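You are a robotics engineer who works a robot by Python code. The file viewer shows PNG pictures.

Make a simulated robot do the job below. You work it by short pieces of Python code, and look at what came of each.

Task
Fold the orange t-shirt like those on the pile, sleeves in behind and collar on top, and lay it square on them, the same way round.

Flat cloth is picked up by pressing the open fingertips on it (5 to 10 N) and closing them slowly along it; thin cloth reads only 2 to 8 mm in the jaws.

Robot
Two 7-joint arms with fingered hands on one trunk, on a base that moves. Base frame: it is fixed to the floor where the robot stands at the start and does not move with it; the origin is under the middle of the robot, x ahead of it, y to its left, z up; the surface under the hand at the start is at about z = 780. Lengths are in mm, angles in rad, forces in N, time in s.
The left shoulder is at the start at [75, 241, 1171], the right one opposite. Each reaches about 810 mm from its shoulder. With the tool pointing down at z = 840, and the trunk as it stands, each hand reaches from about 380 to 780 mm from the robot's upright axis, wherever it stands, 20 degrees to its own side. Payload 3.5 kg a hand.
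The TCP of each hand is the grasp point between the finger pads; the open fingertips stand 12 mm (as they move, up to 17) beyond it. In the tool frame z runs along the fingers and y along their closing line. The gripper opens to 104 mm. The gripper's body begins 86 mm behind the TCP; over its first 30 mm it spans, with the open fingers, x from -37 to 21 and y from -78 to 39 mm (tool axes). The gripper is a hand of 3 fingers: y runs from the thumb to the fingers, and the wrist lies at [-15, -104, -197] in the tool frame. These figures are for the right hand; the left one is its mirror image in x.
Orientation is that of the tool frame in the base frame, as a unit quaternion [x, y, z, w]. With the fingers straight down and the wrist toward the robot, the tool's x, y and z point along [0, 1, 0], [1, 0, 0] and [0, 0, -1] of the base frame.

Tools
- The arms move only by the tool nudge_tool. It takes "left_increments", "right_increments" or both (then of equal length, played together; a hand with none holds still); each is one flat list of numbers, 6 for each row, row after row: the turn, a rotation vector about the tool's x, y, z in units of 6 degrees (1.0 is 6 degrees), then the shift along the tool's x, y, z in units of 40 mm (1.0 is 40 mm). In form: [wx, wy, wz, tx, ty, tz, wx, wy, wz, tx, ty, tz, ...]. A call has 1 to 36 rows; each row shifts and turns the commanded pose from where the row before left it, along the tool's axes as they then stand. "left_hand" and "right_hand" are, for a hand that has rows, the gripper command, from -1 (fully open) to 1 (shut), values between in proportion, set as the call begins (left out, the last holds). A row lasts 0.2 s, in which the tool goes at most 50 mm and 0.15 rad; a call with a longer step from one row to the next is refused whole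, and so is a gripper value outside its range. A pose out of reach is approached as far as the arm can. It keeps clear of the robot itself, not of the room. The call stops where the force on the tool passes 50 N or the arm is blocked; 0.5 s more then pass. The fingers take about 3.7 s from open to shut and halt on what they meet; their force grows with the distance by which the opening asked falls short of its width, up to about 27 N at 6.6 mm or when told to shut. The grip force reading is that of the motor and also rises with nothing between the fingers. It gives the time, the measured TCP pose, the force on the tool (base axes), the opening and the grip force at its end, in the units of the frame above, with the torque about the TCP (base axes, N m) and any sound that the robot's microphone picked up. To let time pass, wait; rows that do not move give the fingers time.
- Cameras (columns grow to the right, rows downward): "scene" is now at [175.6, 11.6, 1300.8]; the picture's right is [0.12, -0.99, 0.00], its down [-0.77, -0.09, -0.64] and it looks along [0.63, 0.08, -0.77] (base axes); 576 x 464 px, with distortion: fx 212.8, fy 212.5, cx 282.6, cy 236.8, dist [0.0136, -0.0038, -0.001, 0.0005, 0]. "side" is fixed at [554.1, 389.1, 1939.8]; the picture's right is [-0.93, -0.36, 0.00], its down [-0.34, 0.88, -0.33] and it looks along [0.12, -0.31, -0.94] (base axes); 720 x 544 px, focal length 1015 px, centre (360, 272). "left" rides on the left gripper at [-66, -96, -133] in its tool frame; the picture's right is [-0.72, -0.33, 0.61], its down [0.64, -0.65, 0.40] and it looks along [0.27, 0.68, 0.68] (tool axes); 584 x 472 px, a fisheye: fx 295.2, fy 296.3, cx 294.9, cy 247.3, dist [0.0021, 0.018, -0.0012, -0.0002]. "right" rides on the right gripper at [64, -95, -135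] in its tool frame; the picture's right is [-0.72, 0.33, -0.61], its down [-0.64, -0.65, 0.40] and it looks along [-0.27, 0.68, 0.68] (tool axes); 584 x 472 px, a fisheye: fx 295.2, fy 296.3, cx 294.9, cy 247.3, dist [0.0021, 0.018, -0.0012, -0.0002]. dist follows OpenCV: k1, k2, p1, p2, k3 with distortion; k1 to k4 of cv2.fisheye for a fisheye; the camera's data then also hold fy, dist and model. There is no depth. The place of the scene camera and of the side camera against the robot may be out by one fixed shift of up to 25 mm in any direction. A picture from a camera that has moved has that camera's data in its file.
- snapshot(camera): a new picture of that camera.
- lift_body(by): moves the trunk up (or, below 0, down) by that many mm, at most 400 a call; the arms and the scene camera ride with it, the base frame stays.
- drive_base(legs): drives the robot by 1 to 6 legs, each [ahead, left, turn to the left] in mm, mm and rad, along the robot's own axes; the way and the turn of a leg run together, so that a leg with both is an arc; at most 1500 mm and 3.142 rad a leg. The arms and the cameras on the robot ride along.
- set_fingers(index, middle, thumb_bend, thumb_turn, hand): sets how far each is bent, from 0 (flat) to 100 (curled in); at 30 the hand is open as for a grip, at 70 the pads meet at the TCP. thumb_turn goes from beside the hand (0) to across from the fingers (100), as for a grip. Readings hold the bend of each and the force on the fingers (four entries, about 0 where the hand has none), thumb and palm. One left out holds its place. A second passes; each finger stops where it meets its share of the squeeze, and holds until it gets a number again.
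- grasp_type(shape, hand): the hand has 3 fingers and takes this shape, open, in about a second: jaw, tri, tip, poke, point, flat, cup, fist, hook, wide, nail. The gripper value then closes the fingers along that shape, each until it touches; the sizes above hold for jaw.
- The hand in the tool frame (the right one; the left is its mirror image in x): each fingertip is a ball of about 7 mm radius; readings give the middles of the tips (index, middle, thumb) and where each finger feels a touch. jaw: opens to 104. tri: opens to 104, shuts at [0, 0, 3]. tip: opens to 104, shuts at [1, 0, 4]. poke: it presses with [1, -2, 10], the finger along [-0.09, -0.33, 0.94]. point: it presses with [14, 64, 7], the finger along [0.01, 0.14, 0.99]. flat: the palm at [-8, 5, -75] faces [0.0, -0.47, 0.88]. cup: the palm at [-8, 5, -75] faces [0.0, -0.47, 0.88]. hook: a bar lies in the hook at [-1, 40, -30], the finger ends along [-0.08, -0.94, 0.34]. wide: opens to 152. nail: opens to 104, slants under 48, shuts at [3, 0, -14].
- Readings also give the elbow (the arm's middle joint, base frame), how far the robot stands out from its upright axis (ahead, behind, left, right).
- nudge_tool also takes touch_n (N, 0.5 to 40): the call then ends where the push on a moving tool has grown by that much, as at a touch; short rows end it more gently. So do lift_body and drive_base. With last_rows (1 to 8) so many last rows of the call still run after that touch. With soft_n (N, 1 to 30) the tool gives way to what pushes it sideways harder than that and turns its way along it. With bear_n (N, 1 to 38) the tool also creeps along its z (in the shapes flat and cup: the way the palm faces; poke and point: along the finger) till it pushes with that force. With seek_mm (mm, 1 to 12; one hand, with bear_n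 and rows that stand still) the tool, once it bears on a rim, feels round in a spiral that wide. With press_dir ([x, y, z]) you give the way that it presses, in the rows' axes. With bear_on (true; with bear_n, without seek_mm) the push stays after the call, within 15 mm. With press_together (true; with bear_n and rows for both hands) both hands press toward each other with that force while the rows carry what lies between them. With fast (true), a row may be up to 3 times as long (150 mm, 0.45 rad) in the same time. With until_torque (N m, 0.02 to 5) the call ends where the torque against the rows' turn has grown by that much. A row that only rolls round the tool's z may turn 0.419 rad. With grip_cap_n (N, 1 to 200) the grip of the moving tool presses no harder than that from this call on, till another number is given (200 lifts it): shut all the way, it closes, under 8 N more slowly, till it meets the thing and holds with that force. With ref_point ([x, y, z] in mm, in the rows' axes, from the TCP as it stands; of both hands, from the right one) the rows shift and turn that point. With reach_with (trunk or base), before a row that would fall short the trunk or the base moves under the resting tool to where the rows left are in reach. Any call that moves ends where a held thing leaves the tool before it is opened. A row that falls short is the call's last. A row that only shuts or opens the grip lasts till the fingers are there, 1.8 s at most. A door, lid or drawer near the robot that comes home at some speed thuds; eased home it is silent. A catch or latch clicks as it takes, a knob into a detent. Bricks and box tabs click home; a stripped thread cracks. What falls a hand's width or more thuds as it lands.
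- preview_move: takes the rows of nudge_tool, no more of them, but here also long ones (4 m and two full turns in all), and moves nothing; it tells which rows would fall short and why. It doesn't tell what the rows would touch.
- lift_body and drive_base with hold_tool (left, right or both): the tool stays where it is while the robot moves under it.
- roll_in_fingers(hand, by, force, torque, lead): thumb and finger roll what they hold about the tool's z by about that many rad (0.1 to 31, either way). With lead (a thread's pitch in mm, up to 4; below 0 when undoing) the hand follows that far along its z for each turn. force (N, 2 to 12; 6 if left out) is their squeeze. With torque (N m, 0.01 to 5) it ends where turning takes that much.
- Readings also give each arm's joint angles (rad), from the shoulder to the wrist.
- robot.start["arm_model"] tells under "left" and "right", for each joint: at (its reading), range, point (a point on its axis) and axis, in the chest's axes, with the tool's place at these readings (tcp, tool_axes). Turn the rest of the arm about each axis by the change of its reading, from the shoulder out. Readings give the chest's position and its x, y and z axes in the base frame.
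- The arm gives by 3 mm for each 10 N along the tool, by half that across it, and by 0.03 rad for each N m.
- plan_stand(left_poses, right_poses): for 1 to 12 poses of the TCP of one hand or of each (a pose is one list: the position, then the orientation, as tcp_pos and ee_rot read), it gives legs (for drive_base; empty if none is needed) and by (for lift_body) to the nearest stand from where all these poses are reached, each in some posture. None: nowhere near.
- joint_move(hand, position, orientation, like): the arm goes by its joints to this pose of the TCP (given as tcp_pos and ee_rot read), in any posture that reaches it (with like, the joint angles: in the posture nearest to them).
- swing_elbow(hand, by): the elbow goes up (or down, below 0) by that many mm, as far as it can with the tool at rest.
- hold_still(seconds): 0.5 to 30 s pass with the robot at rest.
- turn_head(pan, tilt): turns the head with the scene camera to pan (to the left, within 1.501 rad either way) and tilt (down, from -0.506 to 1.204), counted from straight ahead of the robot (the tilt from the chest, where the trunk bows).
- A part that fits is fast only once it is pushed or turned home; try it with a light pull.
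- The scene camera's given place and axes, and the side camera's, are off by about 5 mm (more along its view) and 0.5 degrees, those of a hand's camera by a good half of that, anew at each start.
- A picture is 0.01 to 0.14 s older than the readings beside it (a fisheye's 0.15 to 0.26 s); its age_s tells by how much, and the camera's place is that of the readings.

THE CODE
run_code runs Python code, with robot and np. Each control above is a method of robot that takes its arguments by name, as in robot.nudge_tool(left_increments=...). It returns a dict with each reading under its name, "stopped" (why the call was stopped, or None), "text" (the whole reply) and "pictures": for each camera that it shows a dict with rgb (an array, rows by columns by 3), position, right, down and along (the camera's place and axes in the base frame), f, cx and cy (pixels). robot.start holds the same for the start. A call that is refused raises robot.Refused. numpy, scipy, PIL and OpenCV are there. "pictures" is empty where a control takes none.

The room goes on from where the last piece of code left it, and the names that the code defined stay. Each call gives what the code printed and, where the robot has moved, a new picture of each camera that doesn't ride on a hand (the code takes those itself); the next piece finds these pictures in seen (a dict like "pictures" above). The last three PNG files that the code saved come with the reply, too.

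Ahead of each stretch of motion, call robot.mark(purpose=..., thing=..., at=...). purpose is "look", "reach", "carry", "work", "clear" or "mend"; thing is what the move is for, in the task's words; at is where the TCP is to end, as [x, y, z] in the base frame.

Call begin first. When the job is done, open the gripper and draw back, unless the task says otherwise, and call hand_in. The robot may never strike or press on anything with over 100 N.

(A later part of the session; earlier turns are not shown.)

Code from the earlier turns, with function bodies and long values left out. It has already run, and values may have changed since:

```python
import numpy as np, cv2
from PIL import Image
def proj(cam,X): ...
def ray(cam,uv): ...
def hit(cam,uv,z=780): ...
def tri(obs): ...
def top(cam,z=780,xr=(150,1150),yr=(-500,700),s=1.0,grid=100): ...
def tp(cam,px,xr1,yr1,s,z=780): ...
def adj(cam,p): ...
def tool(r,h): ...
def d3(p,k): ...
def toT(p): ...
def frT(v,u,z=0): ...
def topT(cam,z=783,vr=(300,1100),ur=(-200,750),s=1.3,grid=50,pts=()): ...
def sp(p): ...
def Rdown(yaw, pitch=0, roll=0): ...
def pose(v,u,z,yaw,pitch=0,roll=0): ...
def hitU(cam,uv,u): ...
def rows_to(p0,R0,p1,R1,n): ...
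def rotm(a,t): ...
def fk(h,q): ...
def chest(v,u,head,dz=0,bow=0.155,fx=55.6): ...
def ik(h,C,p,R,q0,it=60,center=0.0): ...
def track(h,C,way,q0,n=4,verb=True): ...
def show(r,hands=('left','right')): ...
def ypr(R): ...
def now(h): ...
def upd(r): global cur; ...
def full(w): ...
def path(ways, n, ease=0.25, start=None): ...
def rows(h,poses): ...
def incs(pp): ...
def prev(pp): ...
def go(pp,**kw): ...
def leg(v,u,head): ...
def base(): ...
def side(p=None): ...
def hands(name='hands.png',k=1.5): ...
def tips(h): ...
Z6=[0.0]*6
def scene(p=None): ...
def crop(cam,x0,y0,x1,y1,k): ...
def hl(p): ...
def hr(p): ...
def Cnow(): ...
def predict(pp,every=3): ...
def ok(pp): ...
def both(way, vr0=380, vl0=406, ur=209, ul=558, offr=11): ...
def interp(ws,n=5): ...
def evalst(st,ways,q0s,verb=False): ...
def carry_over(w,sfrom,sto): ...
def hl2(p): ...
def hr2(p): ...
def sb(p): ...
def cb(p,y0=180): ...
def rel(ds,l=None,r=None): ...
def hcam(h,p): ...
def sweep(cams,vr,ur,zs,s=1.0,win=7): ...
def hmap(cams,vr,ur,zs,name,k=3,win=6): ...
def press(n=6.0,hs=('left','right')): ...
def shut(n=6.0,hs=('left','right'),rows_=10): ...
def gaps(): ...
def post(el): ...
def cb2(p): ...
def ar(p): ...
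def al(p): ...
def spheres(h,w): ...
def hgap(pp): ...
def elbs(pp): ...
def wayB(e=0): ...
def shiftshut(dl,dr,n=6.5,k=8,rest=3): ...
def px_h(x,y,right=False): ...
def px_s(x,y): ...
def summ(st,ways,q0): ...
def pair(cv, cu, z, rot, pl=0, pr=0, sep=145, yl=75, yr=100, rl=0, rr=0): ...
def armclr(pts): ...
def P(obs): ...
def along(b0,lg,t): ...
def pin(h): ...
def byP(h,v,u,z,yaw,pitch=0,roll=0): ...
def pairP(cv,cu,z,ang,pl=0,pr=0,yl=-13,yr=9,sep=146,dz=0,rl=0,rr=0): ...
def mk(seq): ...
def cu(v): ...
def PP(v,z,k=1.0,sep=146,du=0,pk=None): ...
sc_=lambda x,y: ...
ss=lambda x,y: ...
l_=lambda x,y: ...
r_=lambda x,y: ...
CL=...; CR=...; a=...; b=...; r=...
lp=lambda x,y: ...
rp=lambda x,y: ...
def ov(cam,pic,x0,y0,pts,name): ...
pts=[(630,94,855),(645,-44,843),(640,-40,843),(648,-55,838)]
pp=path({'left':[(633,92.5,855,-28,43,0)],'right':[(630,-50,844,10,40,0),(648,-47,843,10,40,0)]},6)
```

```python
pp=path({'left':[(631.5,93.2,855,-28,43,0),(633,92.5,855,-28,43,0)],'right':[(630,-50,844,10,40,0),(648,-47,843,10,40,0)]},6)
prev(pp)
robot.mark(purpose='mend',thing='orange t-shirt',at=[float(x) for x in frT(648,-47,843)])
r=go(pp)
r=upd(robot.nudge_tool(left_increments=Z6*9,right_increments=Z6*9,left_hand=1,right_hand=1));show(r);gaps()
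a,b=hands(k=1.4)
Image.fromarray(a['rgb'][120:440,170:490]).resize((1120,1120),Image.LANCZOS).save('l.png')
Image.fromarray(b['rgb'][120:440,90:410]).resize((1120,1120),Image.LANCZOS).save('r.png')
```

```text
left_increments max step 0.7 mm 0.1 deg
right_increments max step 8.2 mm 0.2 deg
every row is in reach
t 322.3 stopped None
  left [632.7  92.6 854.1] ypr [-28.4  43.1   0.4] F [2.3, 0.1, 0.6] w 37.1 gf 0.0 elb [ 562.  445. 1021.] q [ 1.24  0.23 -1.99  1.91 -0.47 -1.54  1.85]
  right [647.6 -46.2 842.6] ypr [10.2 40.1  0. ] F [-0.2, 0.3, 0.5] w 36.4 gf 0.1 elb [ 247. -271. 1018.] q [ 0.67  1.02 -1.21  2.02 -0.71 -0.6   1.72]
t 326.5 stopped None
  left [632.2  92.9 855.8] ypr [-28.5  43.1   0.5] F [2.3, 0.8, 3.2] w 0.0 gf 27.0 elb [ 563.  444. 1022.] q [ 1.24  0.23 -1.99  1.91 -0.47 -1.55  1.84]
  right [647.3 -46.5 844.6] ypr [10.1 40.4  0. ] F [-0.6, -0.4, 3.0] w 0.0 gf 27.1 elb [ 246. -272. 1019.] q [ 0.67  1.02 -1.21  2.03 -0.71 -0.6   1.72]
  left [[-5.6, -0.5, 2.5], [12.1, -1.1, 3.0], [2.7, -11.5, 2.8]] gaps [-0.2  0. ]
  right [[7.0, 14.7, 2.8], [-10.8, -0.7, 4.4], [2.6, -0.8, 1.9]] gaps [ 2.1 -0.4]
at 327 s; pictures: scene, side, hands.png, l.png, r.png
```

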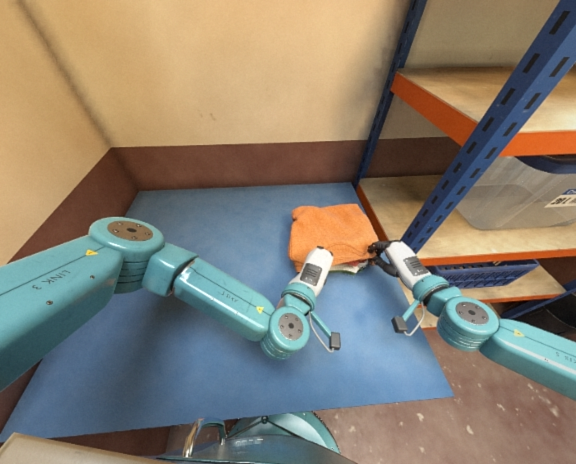

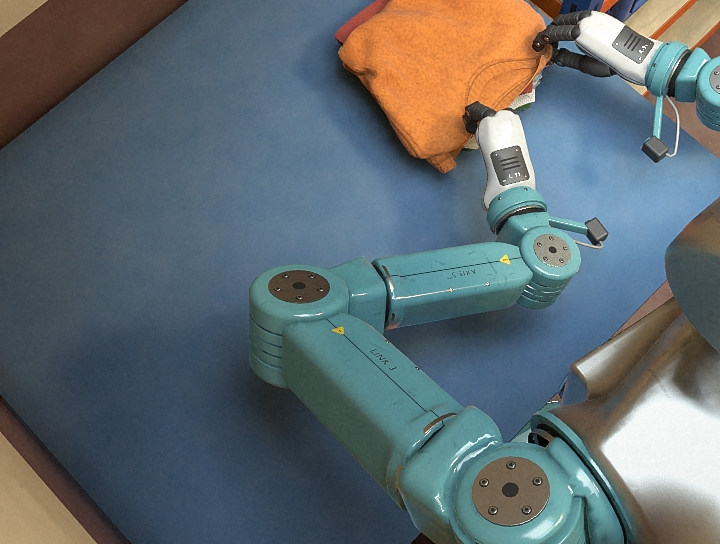

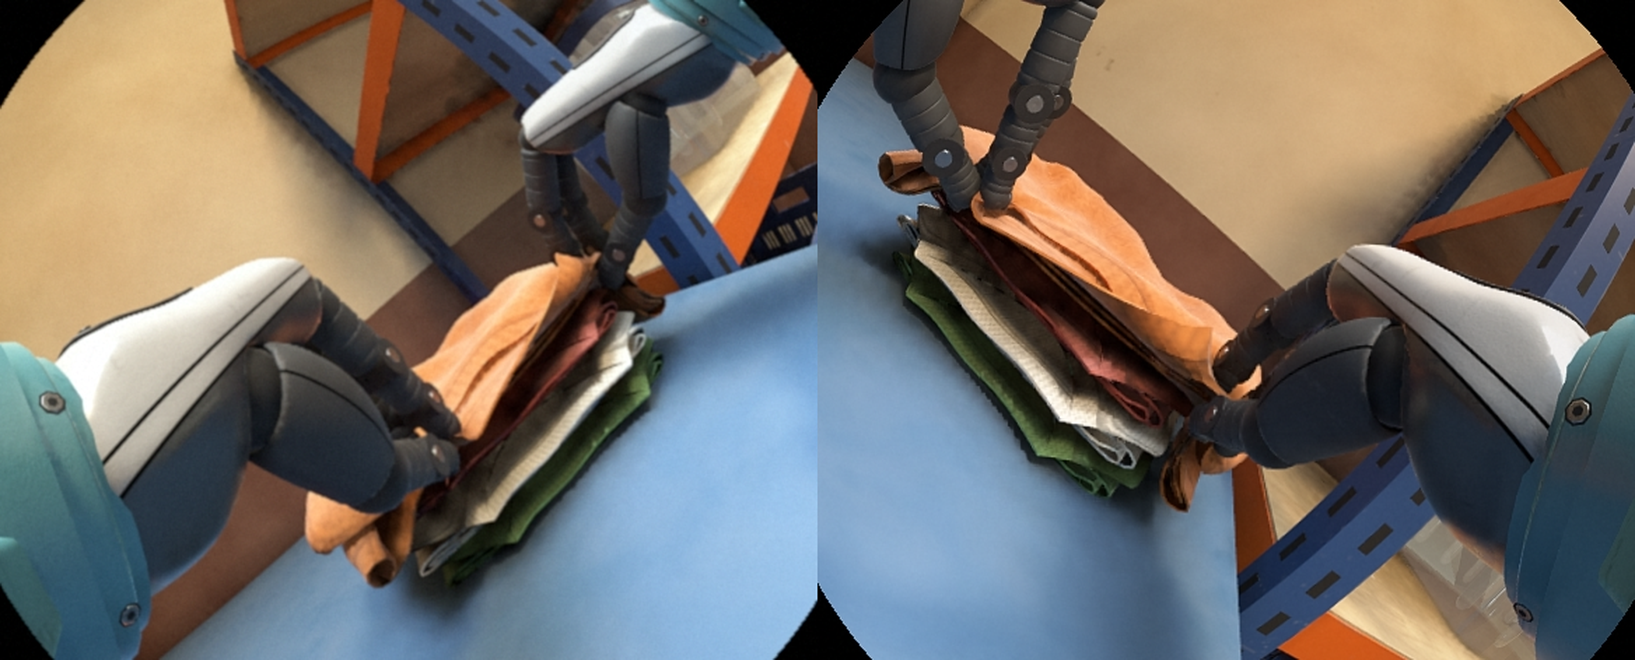

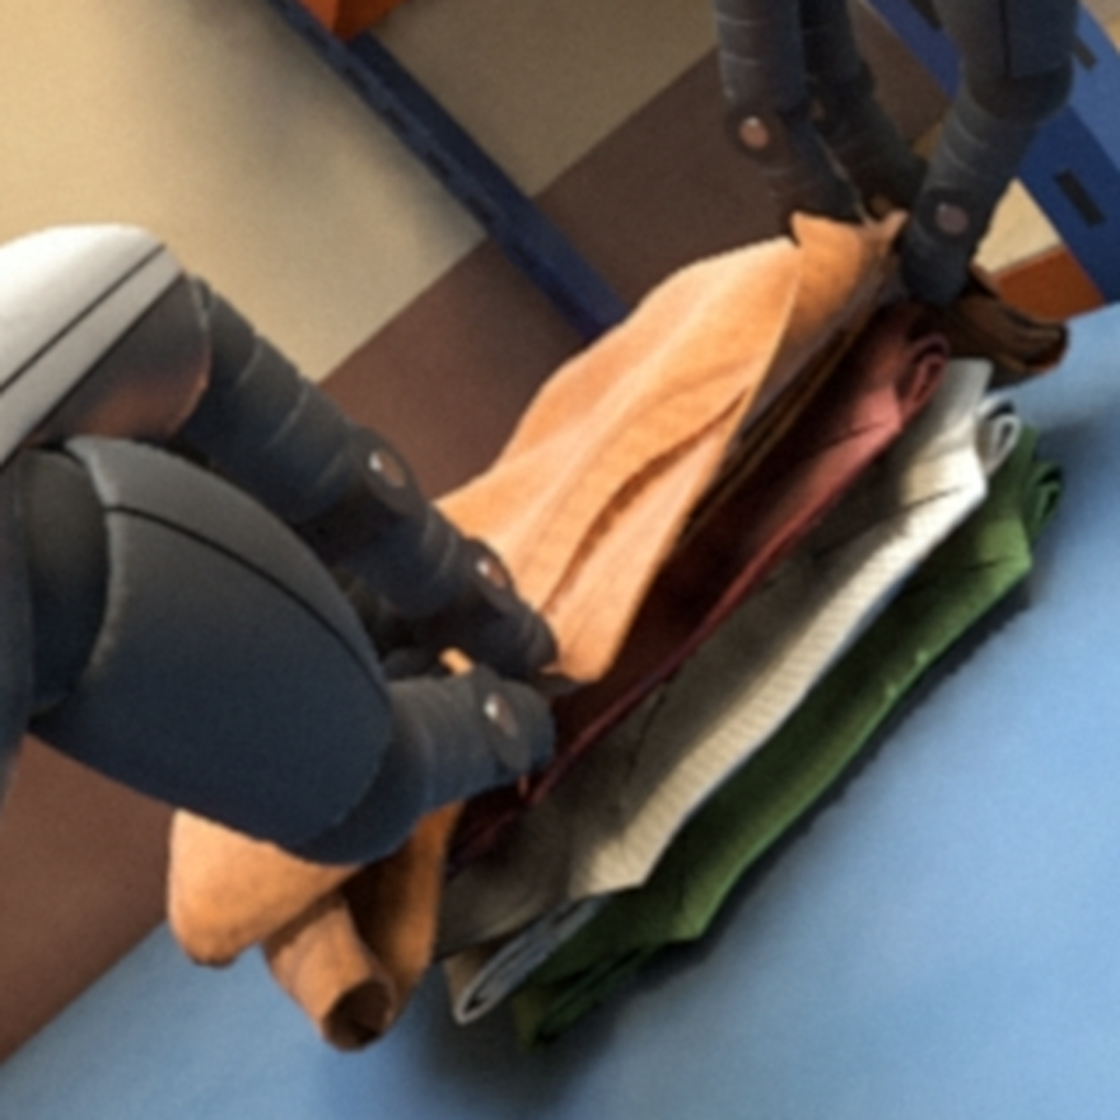

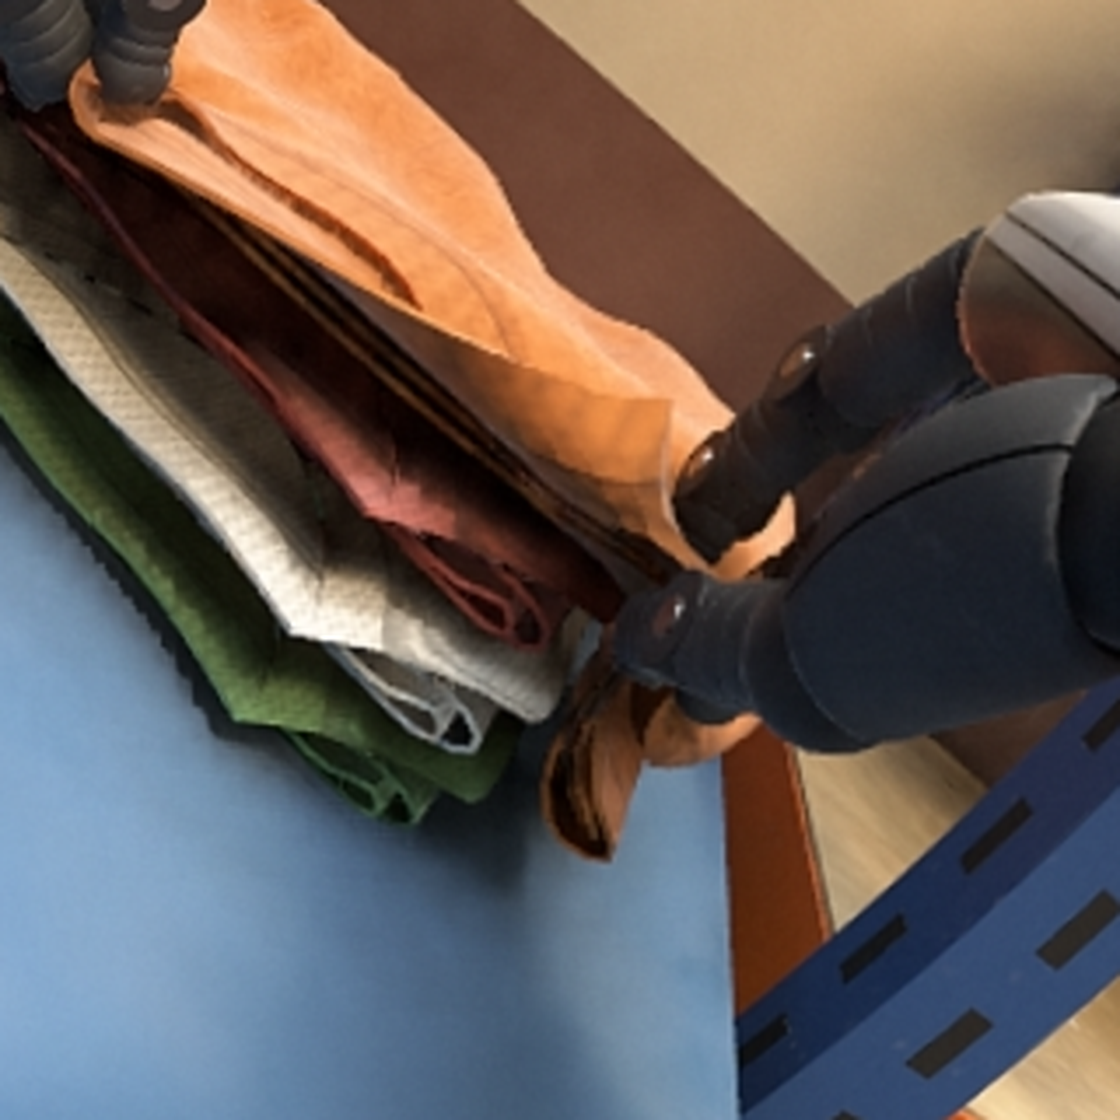

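```python
pp=path({'left':[(636,92,885,-27,40,0),(645,92,925,-25,34,0)],'right':[(648,-47,878,10,38,0),(652,-47,922,10,33,0)]},8)
prev(pp)
robot.mark(purpose='mend',thing='orange t-shirt',at=[float(x) for x in frT(652,-47,922)])
r=go(pp);gaps()
a,b=hands(k=1.4)
Image.fromarray(a['rgb'][120:440,170:490]).resize((1120,1120),Image.LANCZOS).save('l.png')
Image.fromarray(b['rgb'][120:440,90:410]).resize((1120,1120),Image.LANCZOS).save('r.png')
```

```text
left_increments max step 10.9 mm 1.7 deg
right_increments max step 11.8 mm 1.4 deg
every row is in reach
t 332.2 stopped None
  left [645.7  91.4 924.1] ypr [-24.9  34.1  -0.3] F [1.7, -0.4, -0.2] w 0.0 gf 12.6 elb [ 582.  445. 1062.] q [ 1.37  0.25 -1.76  2.06 -0.1  -1.6   1.66]
  right [652.1 -46.9 920.3] ypr [ 9.8 32.8 -0.2] F [0.2, 1.4, -0.6] w 0.0 gf 12.5 elb [ 271. -294. 1076.] q [ 1.04  1.12 -1.33  2.23 -0.07 -0.74  1.35]
  left [[-3.0, -0.2, 3.1], [11.6, 1.4, 4.3], [3.8, -11.4, 1.9]] gaps [-0.8  1.2]
  right [[6.0, 15.1, 4.4], [-11.6, -1.0, 3.2], [2.6, -0.8, 1.9]] gaps [2.5 0.3]
at 332 s; pictures: scene, side, hands.png, l.png, r.png
```

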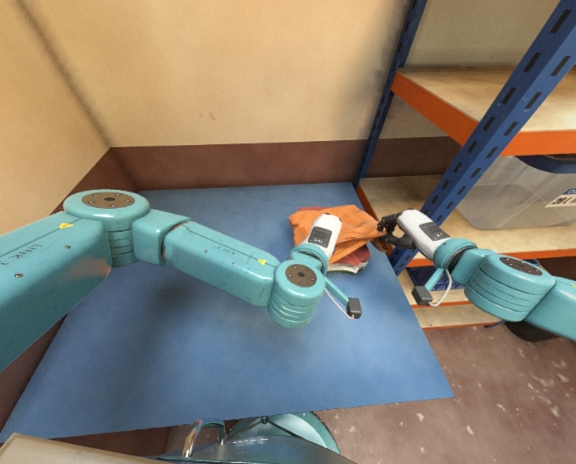

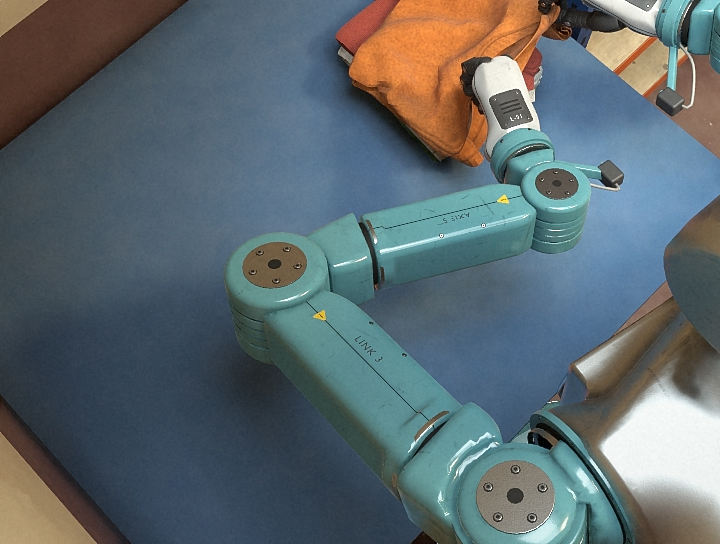

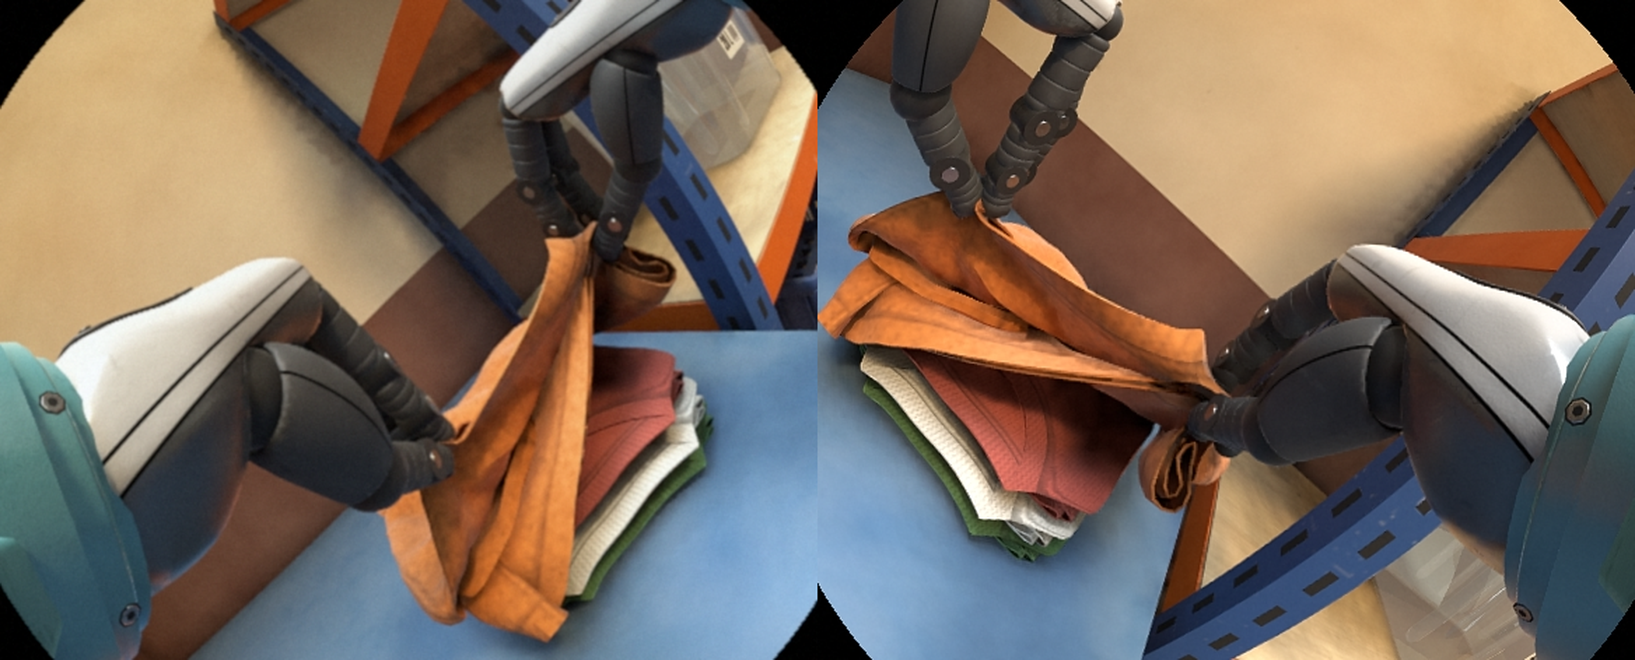

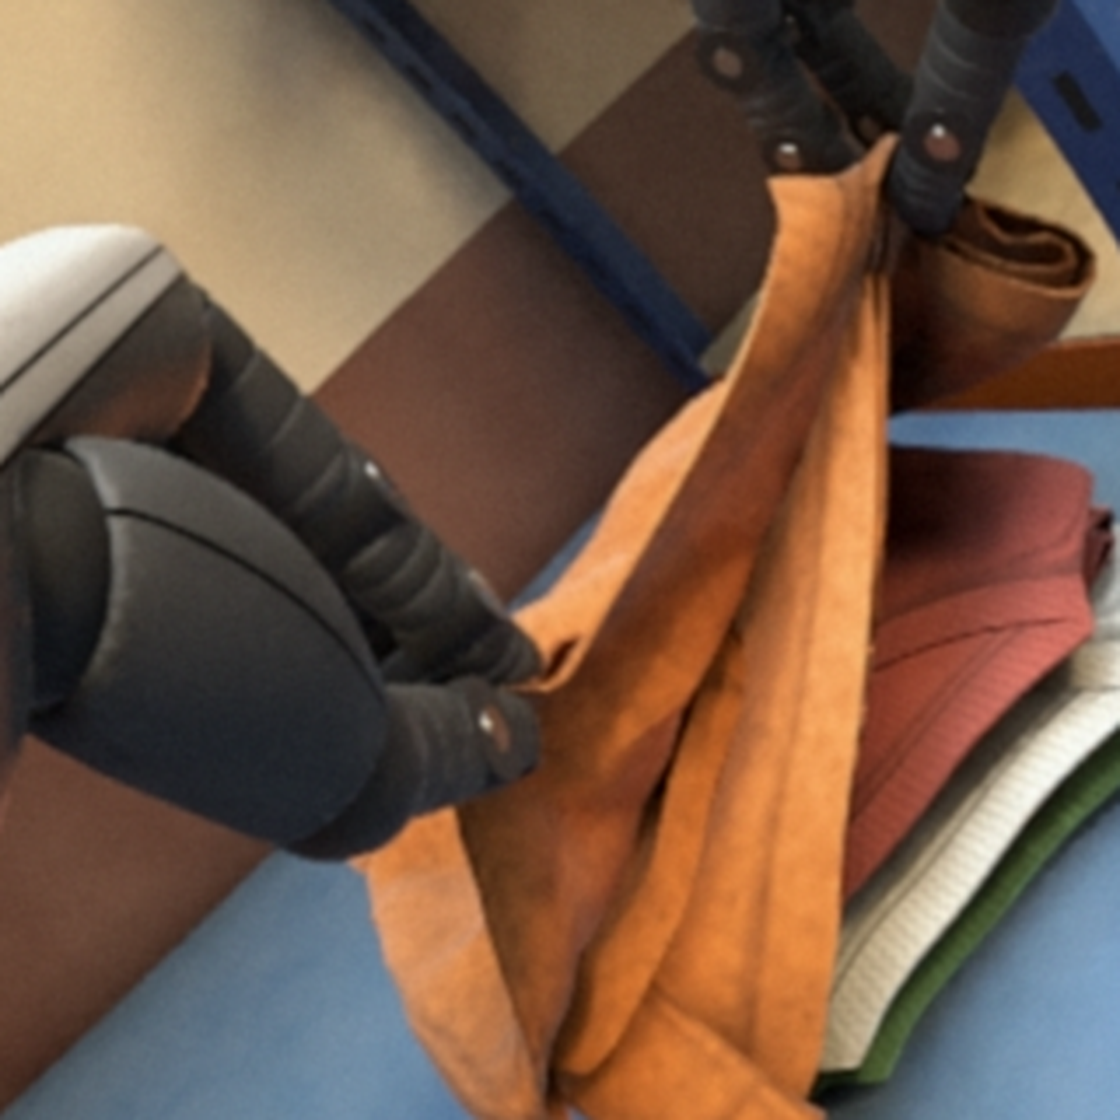

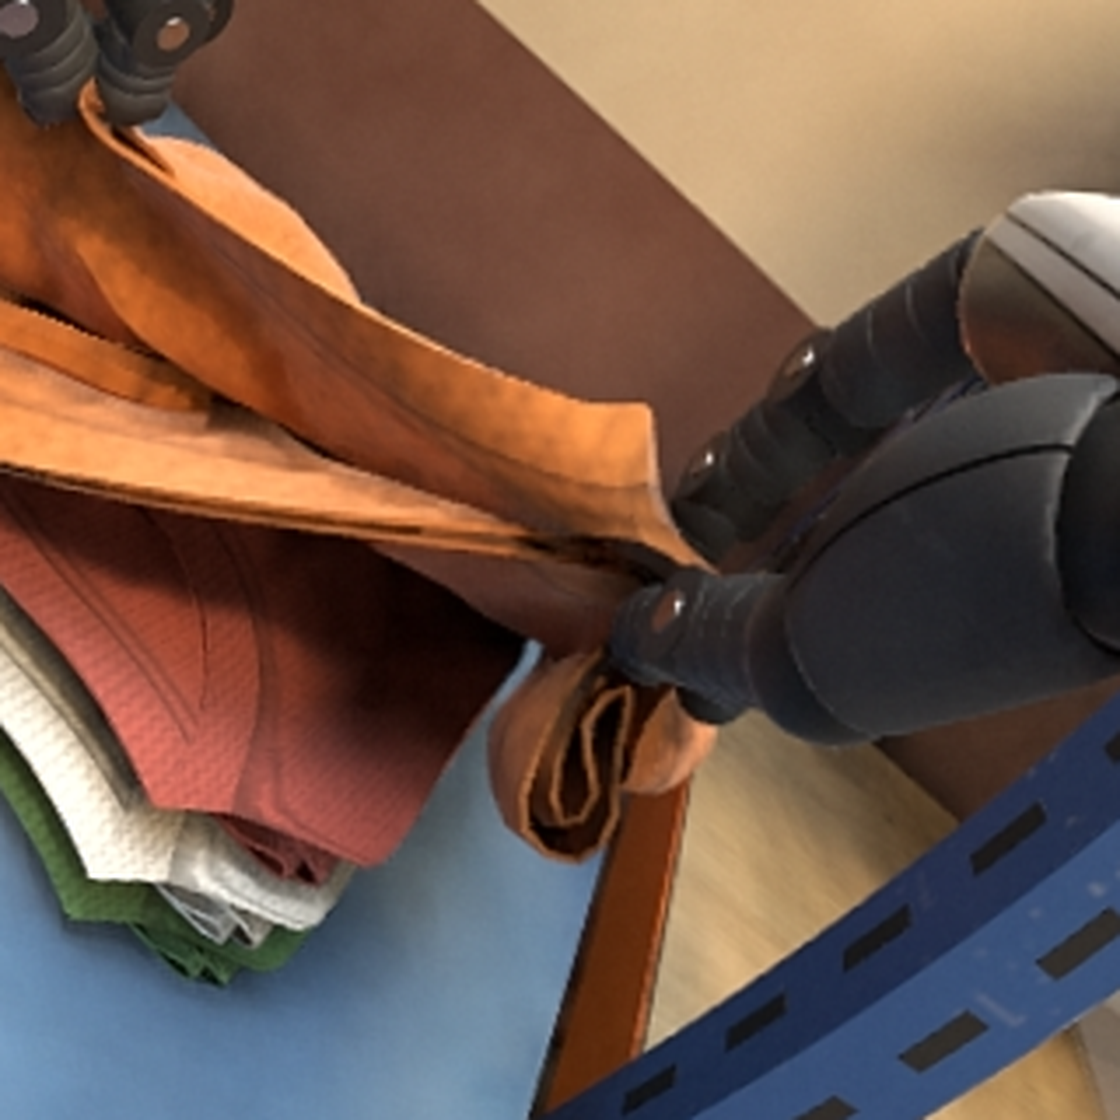

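```python
pp=path({'left':[(644,85,972,-25,32,0),(640,58,1020,-25,30,0)],'right':[(648,-38,915,10,32,8),(640,-10,902,10,30,15)]},11)
prev(pp);elbs(pp);print(hgap(pp),[round(np.linalg.norm(l[:3]-r[:3])) for l,r in zip(pp['left'],pp['right'])])
```

```text
left_increments max step 11.8 mm 0.5 deg
right_increments max step 7.6 mm 2.0 deg
every row is in reach
left ik err 0 max elbow u 445 post 543 min z 1064 end [ 593.  404. 1114.] [ 1.53  0.12 -1.52  2.04  0.23 -1.7   1.51]
right ik err 0 max elbow u -292 post 381 min z 1072 end [ 270. -292. 1072.] [ 1.02  1.11 -1.34  2.15  0.02 -0.47  1.43]
57.64927832291066 [138, 138, 137, 136, 136, 135, 135, 134, 134, 135, 136]
at 332 s; pictures: scene, side
```

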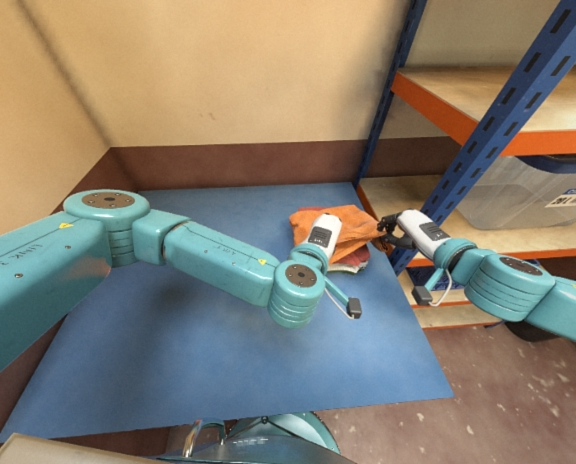

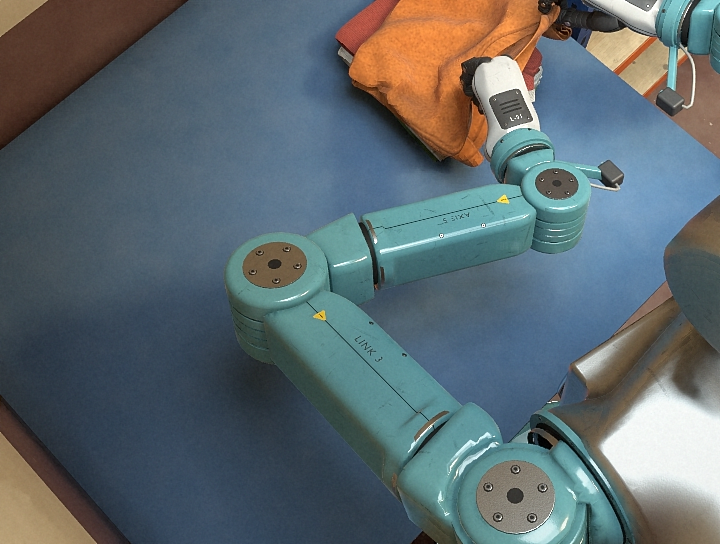

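```python
pp=path({'left':[(650,85,972,-25,32,0),(655,60,1020,-25,30,0)],'right':[(654,-38,915,10,32,8),(655,-6,902,10,30,15)]},11)
prev(pp)
if ok(pp):
    robot.mark(purpose='mend',thing='orange t-shirt',at=[float(x) for x in frT(655,-6,902)])
    r=go(pp);gaps()
    a,b=hands(k=1.4)
```

```text
left_increments max step 11.7 mm 0.5 deg
right_increments max step 8.5 mm 2.0 deg
every row is in reach
t 334.8 stopped None
  left [ 655.3   60.2 1019.8] ypr [-24.9  30.   -0. ] F [1.8, 0.6, -0.4] w 0.0 gf 12.3 elb [ 595.  412. 1116.] q [ 1.54  0.15 -1.52  2.01  0.24 -1.66  1.5 ]
  right [655.2  -6.7 901.9] ypr [10.3 29.9 14.8] F [0.2, -0.4, -0.3] w 0.0 gf 12.3 elb [ 283. -288. 1068.] q [ 1.05  1.07 -1.34  2.1   0.08 -0.47  1.38]
  left [[-3.0, -0.2, 3.1], [11.6, 1.4, 4.3], [3.8, -11.4, 1.9]] gaps [-0.8  1.2]
  right [[6.0, 15.1, 4.4], [-11.6, -1.0, 3.2], [2.6, -0.8, 1.9]] gaps [2.5 0.3]
at 335 s; pictures: scene, side, hands.png
```

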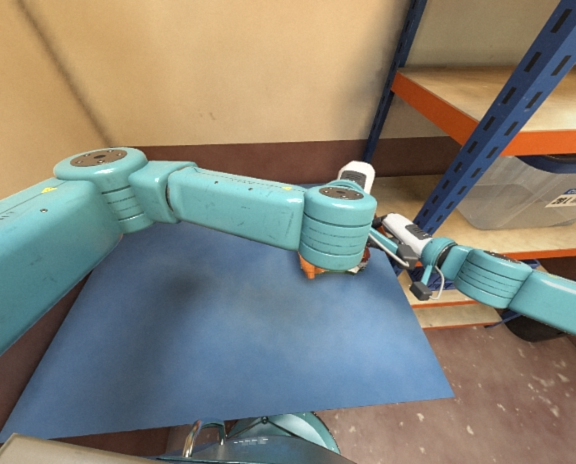

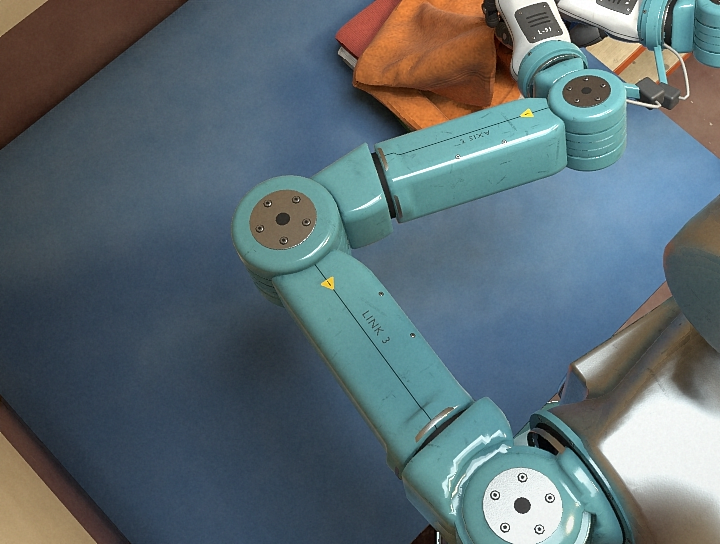

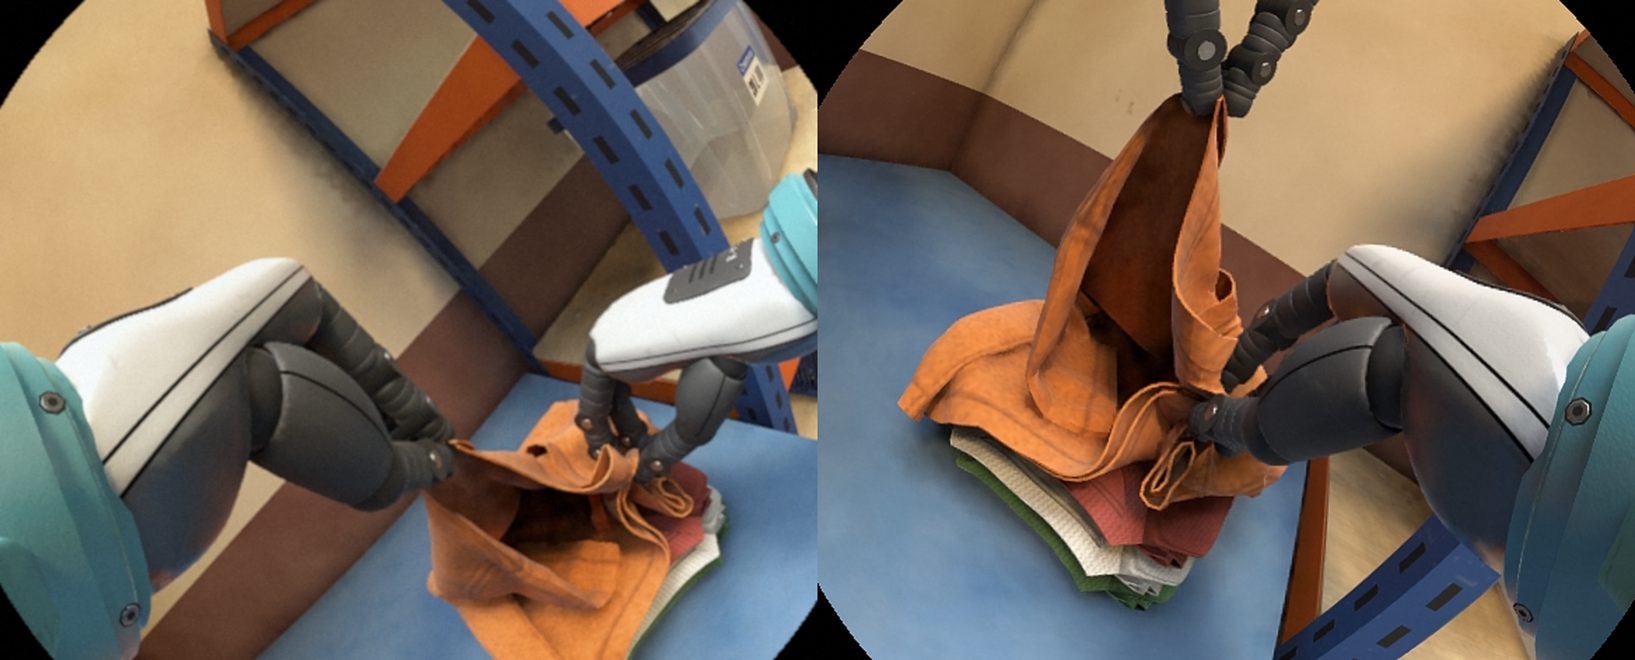

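```python
r=upd(robot.nudge_tool(right_increments=Z6*6,right_hand=0.35));show(r);gaps()
a,b=hands(k=1.4);CL,CR=hcam('left',a),hcam('right',b)
Image.fromarray(a['rgb'][150:470,250:570]).resize((1120,1120),Image.LANCZOS).save('l.png')
Image.fromarray(b['rgb'][120:440,90:410]).resize((1120,1120),Image.LANCZOS).save('r.png')
```

```text
t 337.1 stopped None
  left [ 655.5   60.4 1019.6] ypr [-24.7  30.   -0.1] F [1.8, 0.2, -0.4] w 0.0 gf 12.7 elb [ 595.  413. 1116.] q [ 1.54  0.15 -1.52  2.01  0.24 -1.66  1.5 ]
  right [655.2  -6.6 901.9] ypr [10.3 29.9 14.8] F [0.1, -0.3, -0.5] w 34.3 gf 0.0 elb [ 283. -288. 1068.] q [ 1.05  1.07 -1.34  2.1   0.08 -0.47  1.38]
  left [[-3.0, -0.2, 3.1], [11.6, 1.4, 4.3], [3.8, -11.4, 1.9]] gaps [-0.8  1.2]
  right [[5.3, 23.7, 4.5], [-10.7, 24.6, 3.6], [0.4, -24.8, 2.8]] gaps [34.8 36.6]
at 337 s; pictures: scene, side, hands.png, l.png, r.png
```

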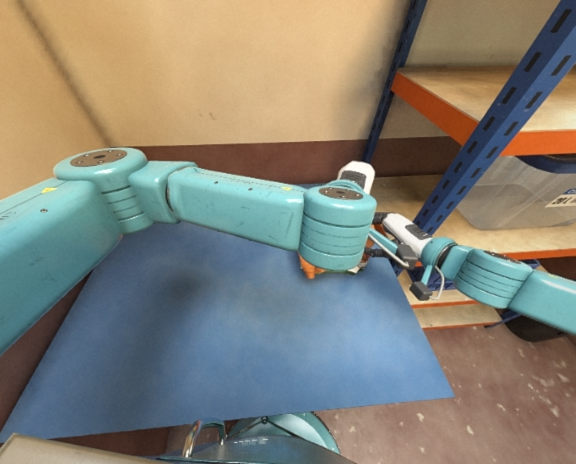

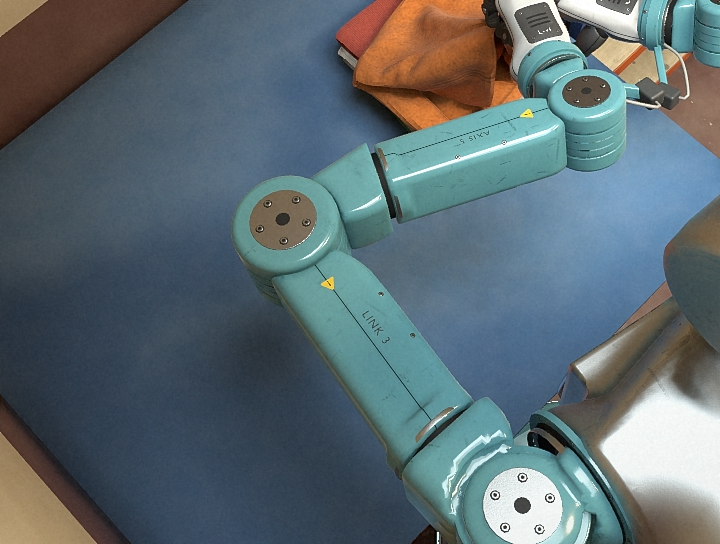

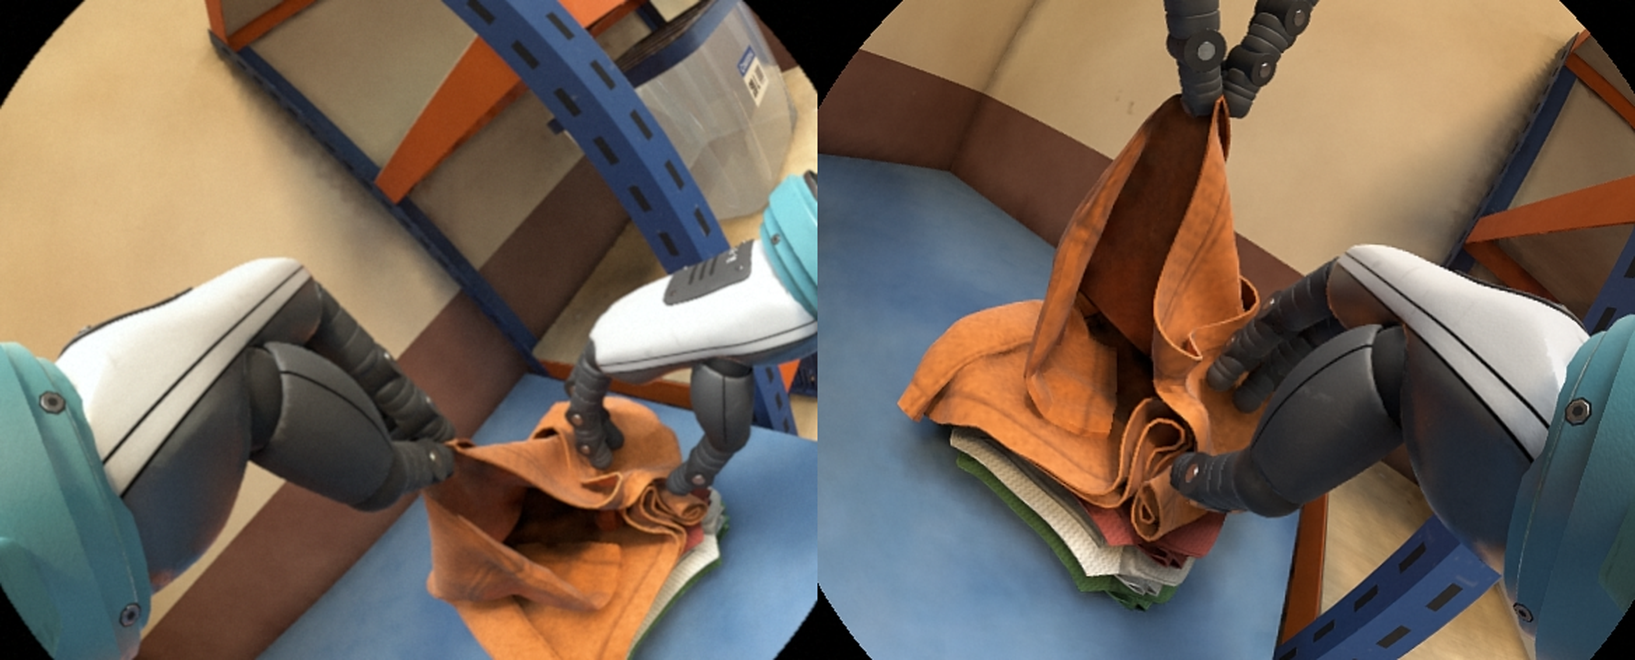

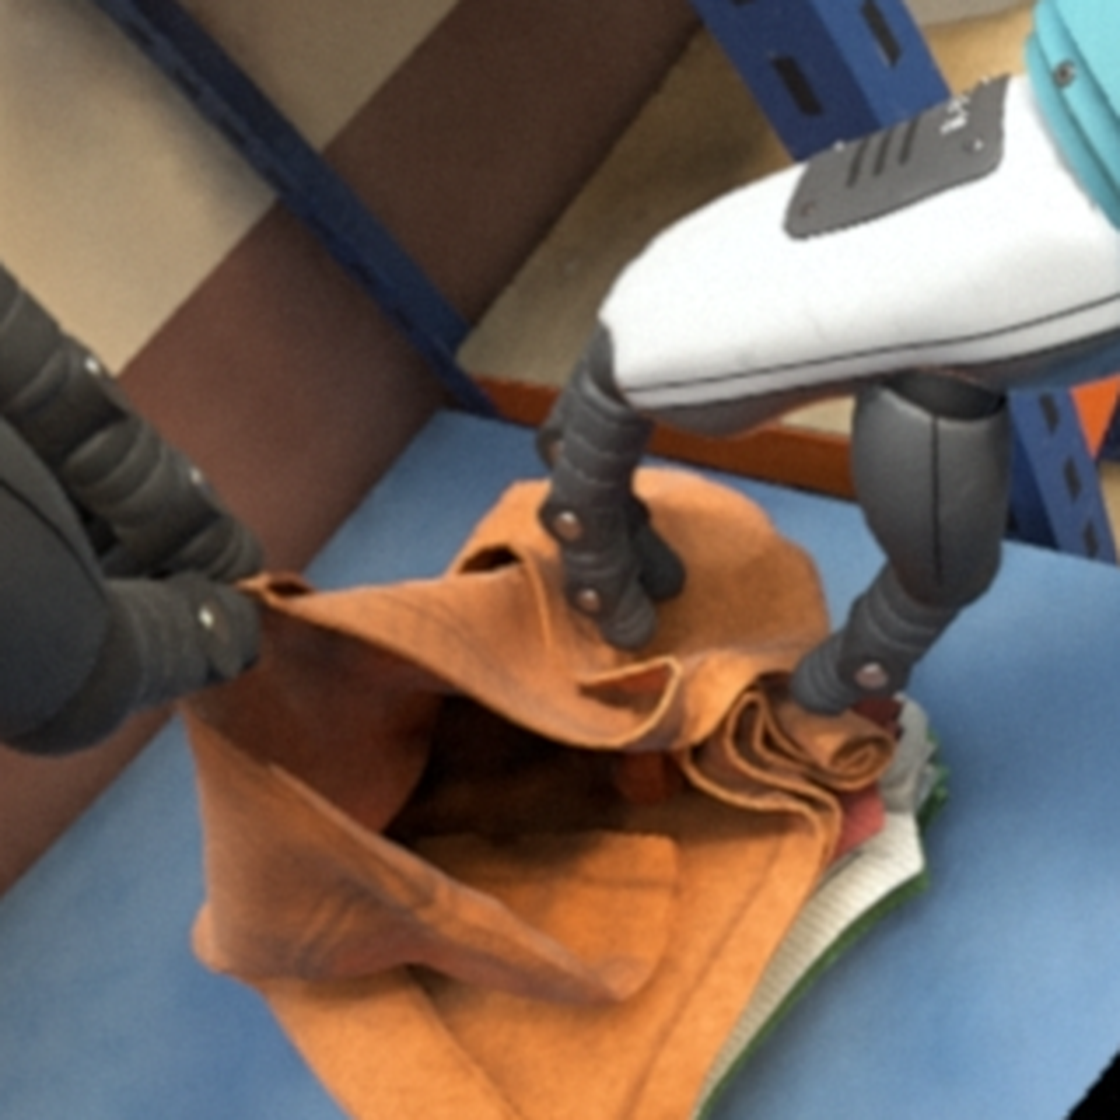

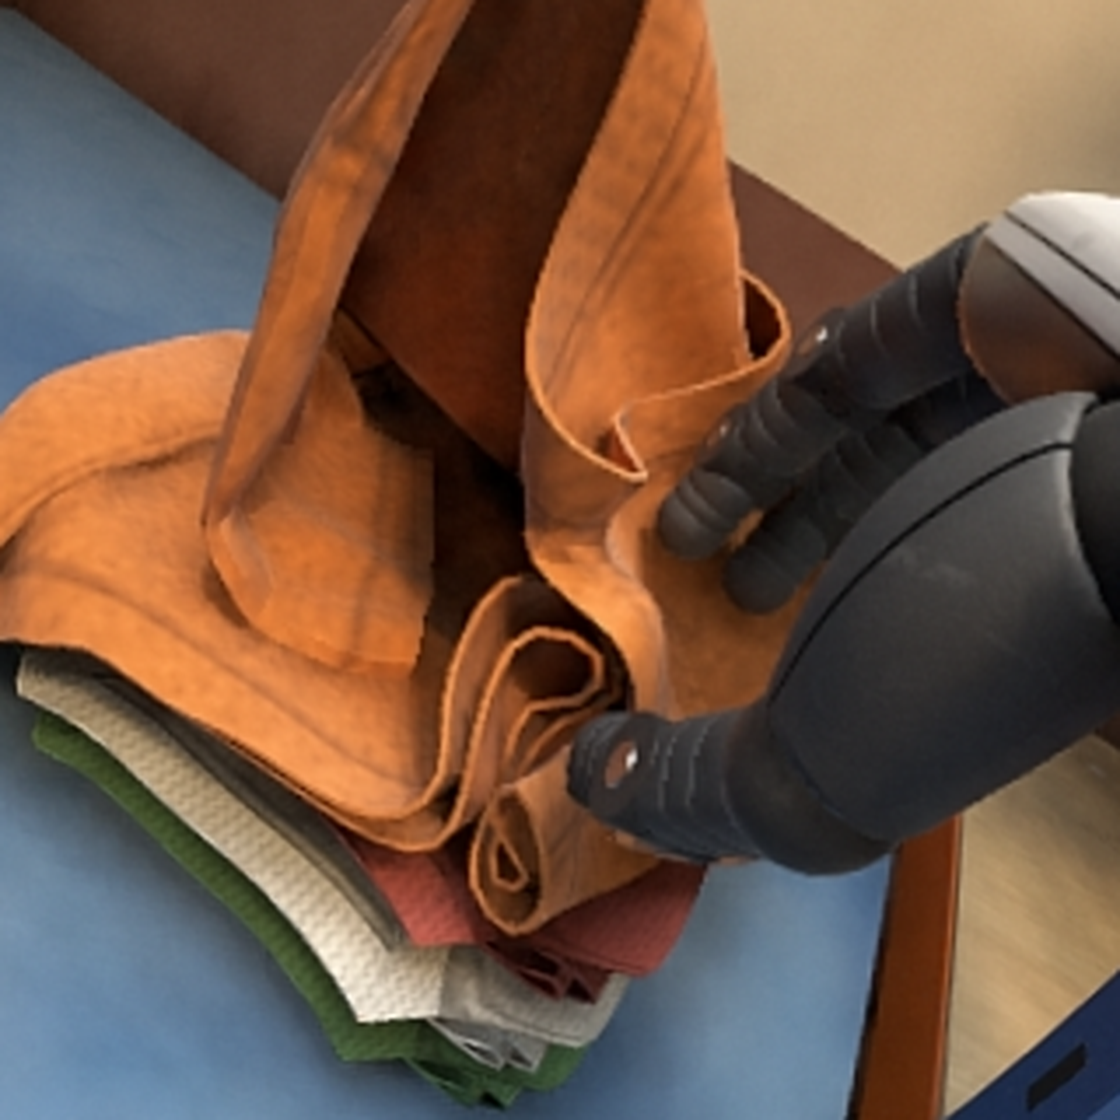

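```python
pp=path({'left':[(666,68,1075,-24,30,0),(675,75,1135,-22,30,0)],'right':[(648,-26,930,10,30,15),(645,-30,962,10,30,15)]},11)
prev(pp);elbs(pp);print(hgap(pp))
if ok(pp):
    robot.mark(purpose='mend',thing='orange t-shirt',at=[float(x) for x in frT(675,75,1135)])
    r=go(pp);gaps()
    a,b=hands(k=1.4);CL,CR=hcam('left',a),hcam('right',b)
```

```text
left_increments max step 13.0 mm 0.5 deg
right_increments max step 8.5 mm 0.1 deg
every row is in reach
left ik err 0 max elbow u 416 post 551 min z 1118 end [ 599.  413. 1181.] [ 1.74  0.15 -1.29  1.96  0.49 -1.74  1.37]
right ik err 0 max elbow u -289 post 370 min z 1070 end [ 264. -305. 1112.] [ 1.25  1.21 -1.39  2.21  0.33 -0.47  1.28]
59.9772580017694
t 339.7 stopped None
  left [ 675.4   74.4 1135. ] ypr [-22.2  29.8   0.1] F [1.1, 0.0, -1.1] w 0.0 gf 11.7 elb [ 599.  414. 1184.] q [ 1.74  0.16 -1.3   1.96  0.5  -1.73  1.37]
  right [645.8 -29.3 962.4] ypr [10.2 30.1 15.3] F [0.2, 0.0, 0.0] w 34.3 gf 0.0 elb [ 264. -305. 1112.] q [ 1.24  1.2  -1.38  2.2   0.34 -0.46  1.27]
  left [[-3.0, -0.2, 3.1], [11.6, 1.4, 4.3], [3.8, -11.4, 1.9]] gaps [-0.8  1.2]
  right [[5.3, 23.7, 4.5], [-10.7, 24.6, 3.6], [0.4, -24.8, 2.8]] gaps [34.8 36.6]
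at 340 s; pictures: scene, side, hands.png
```

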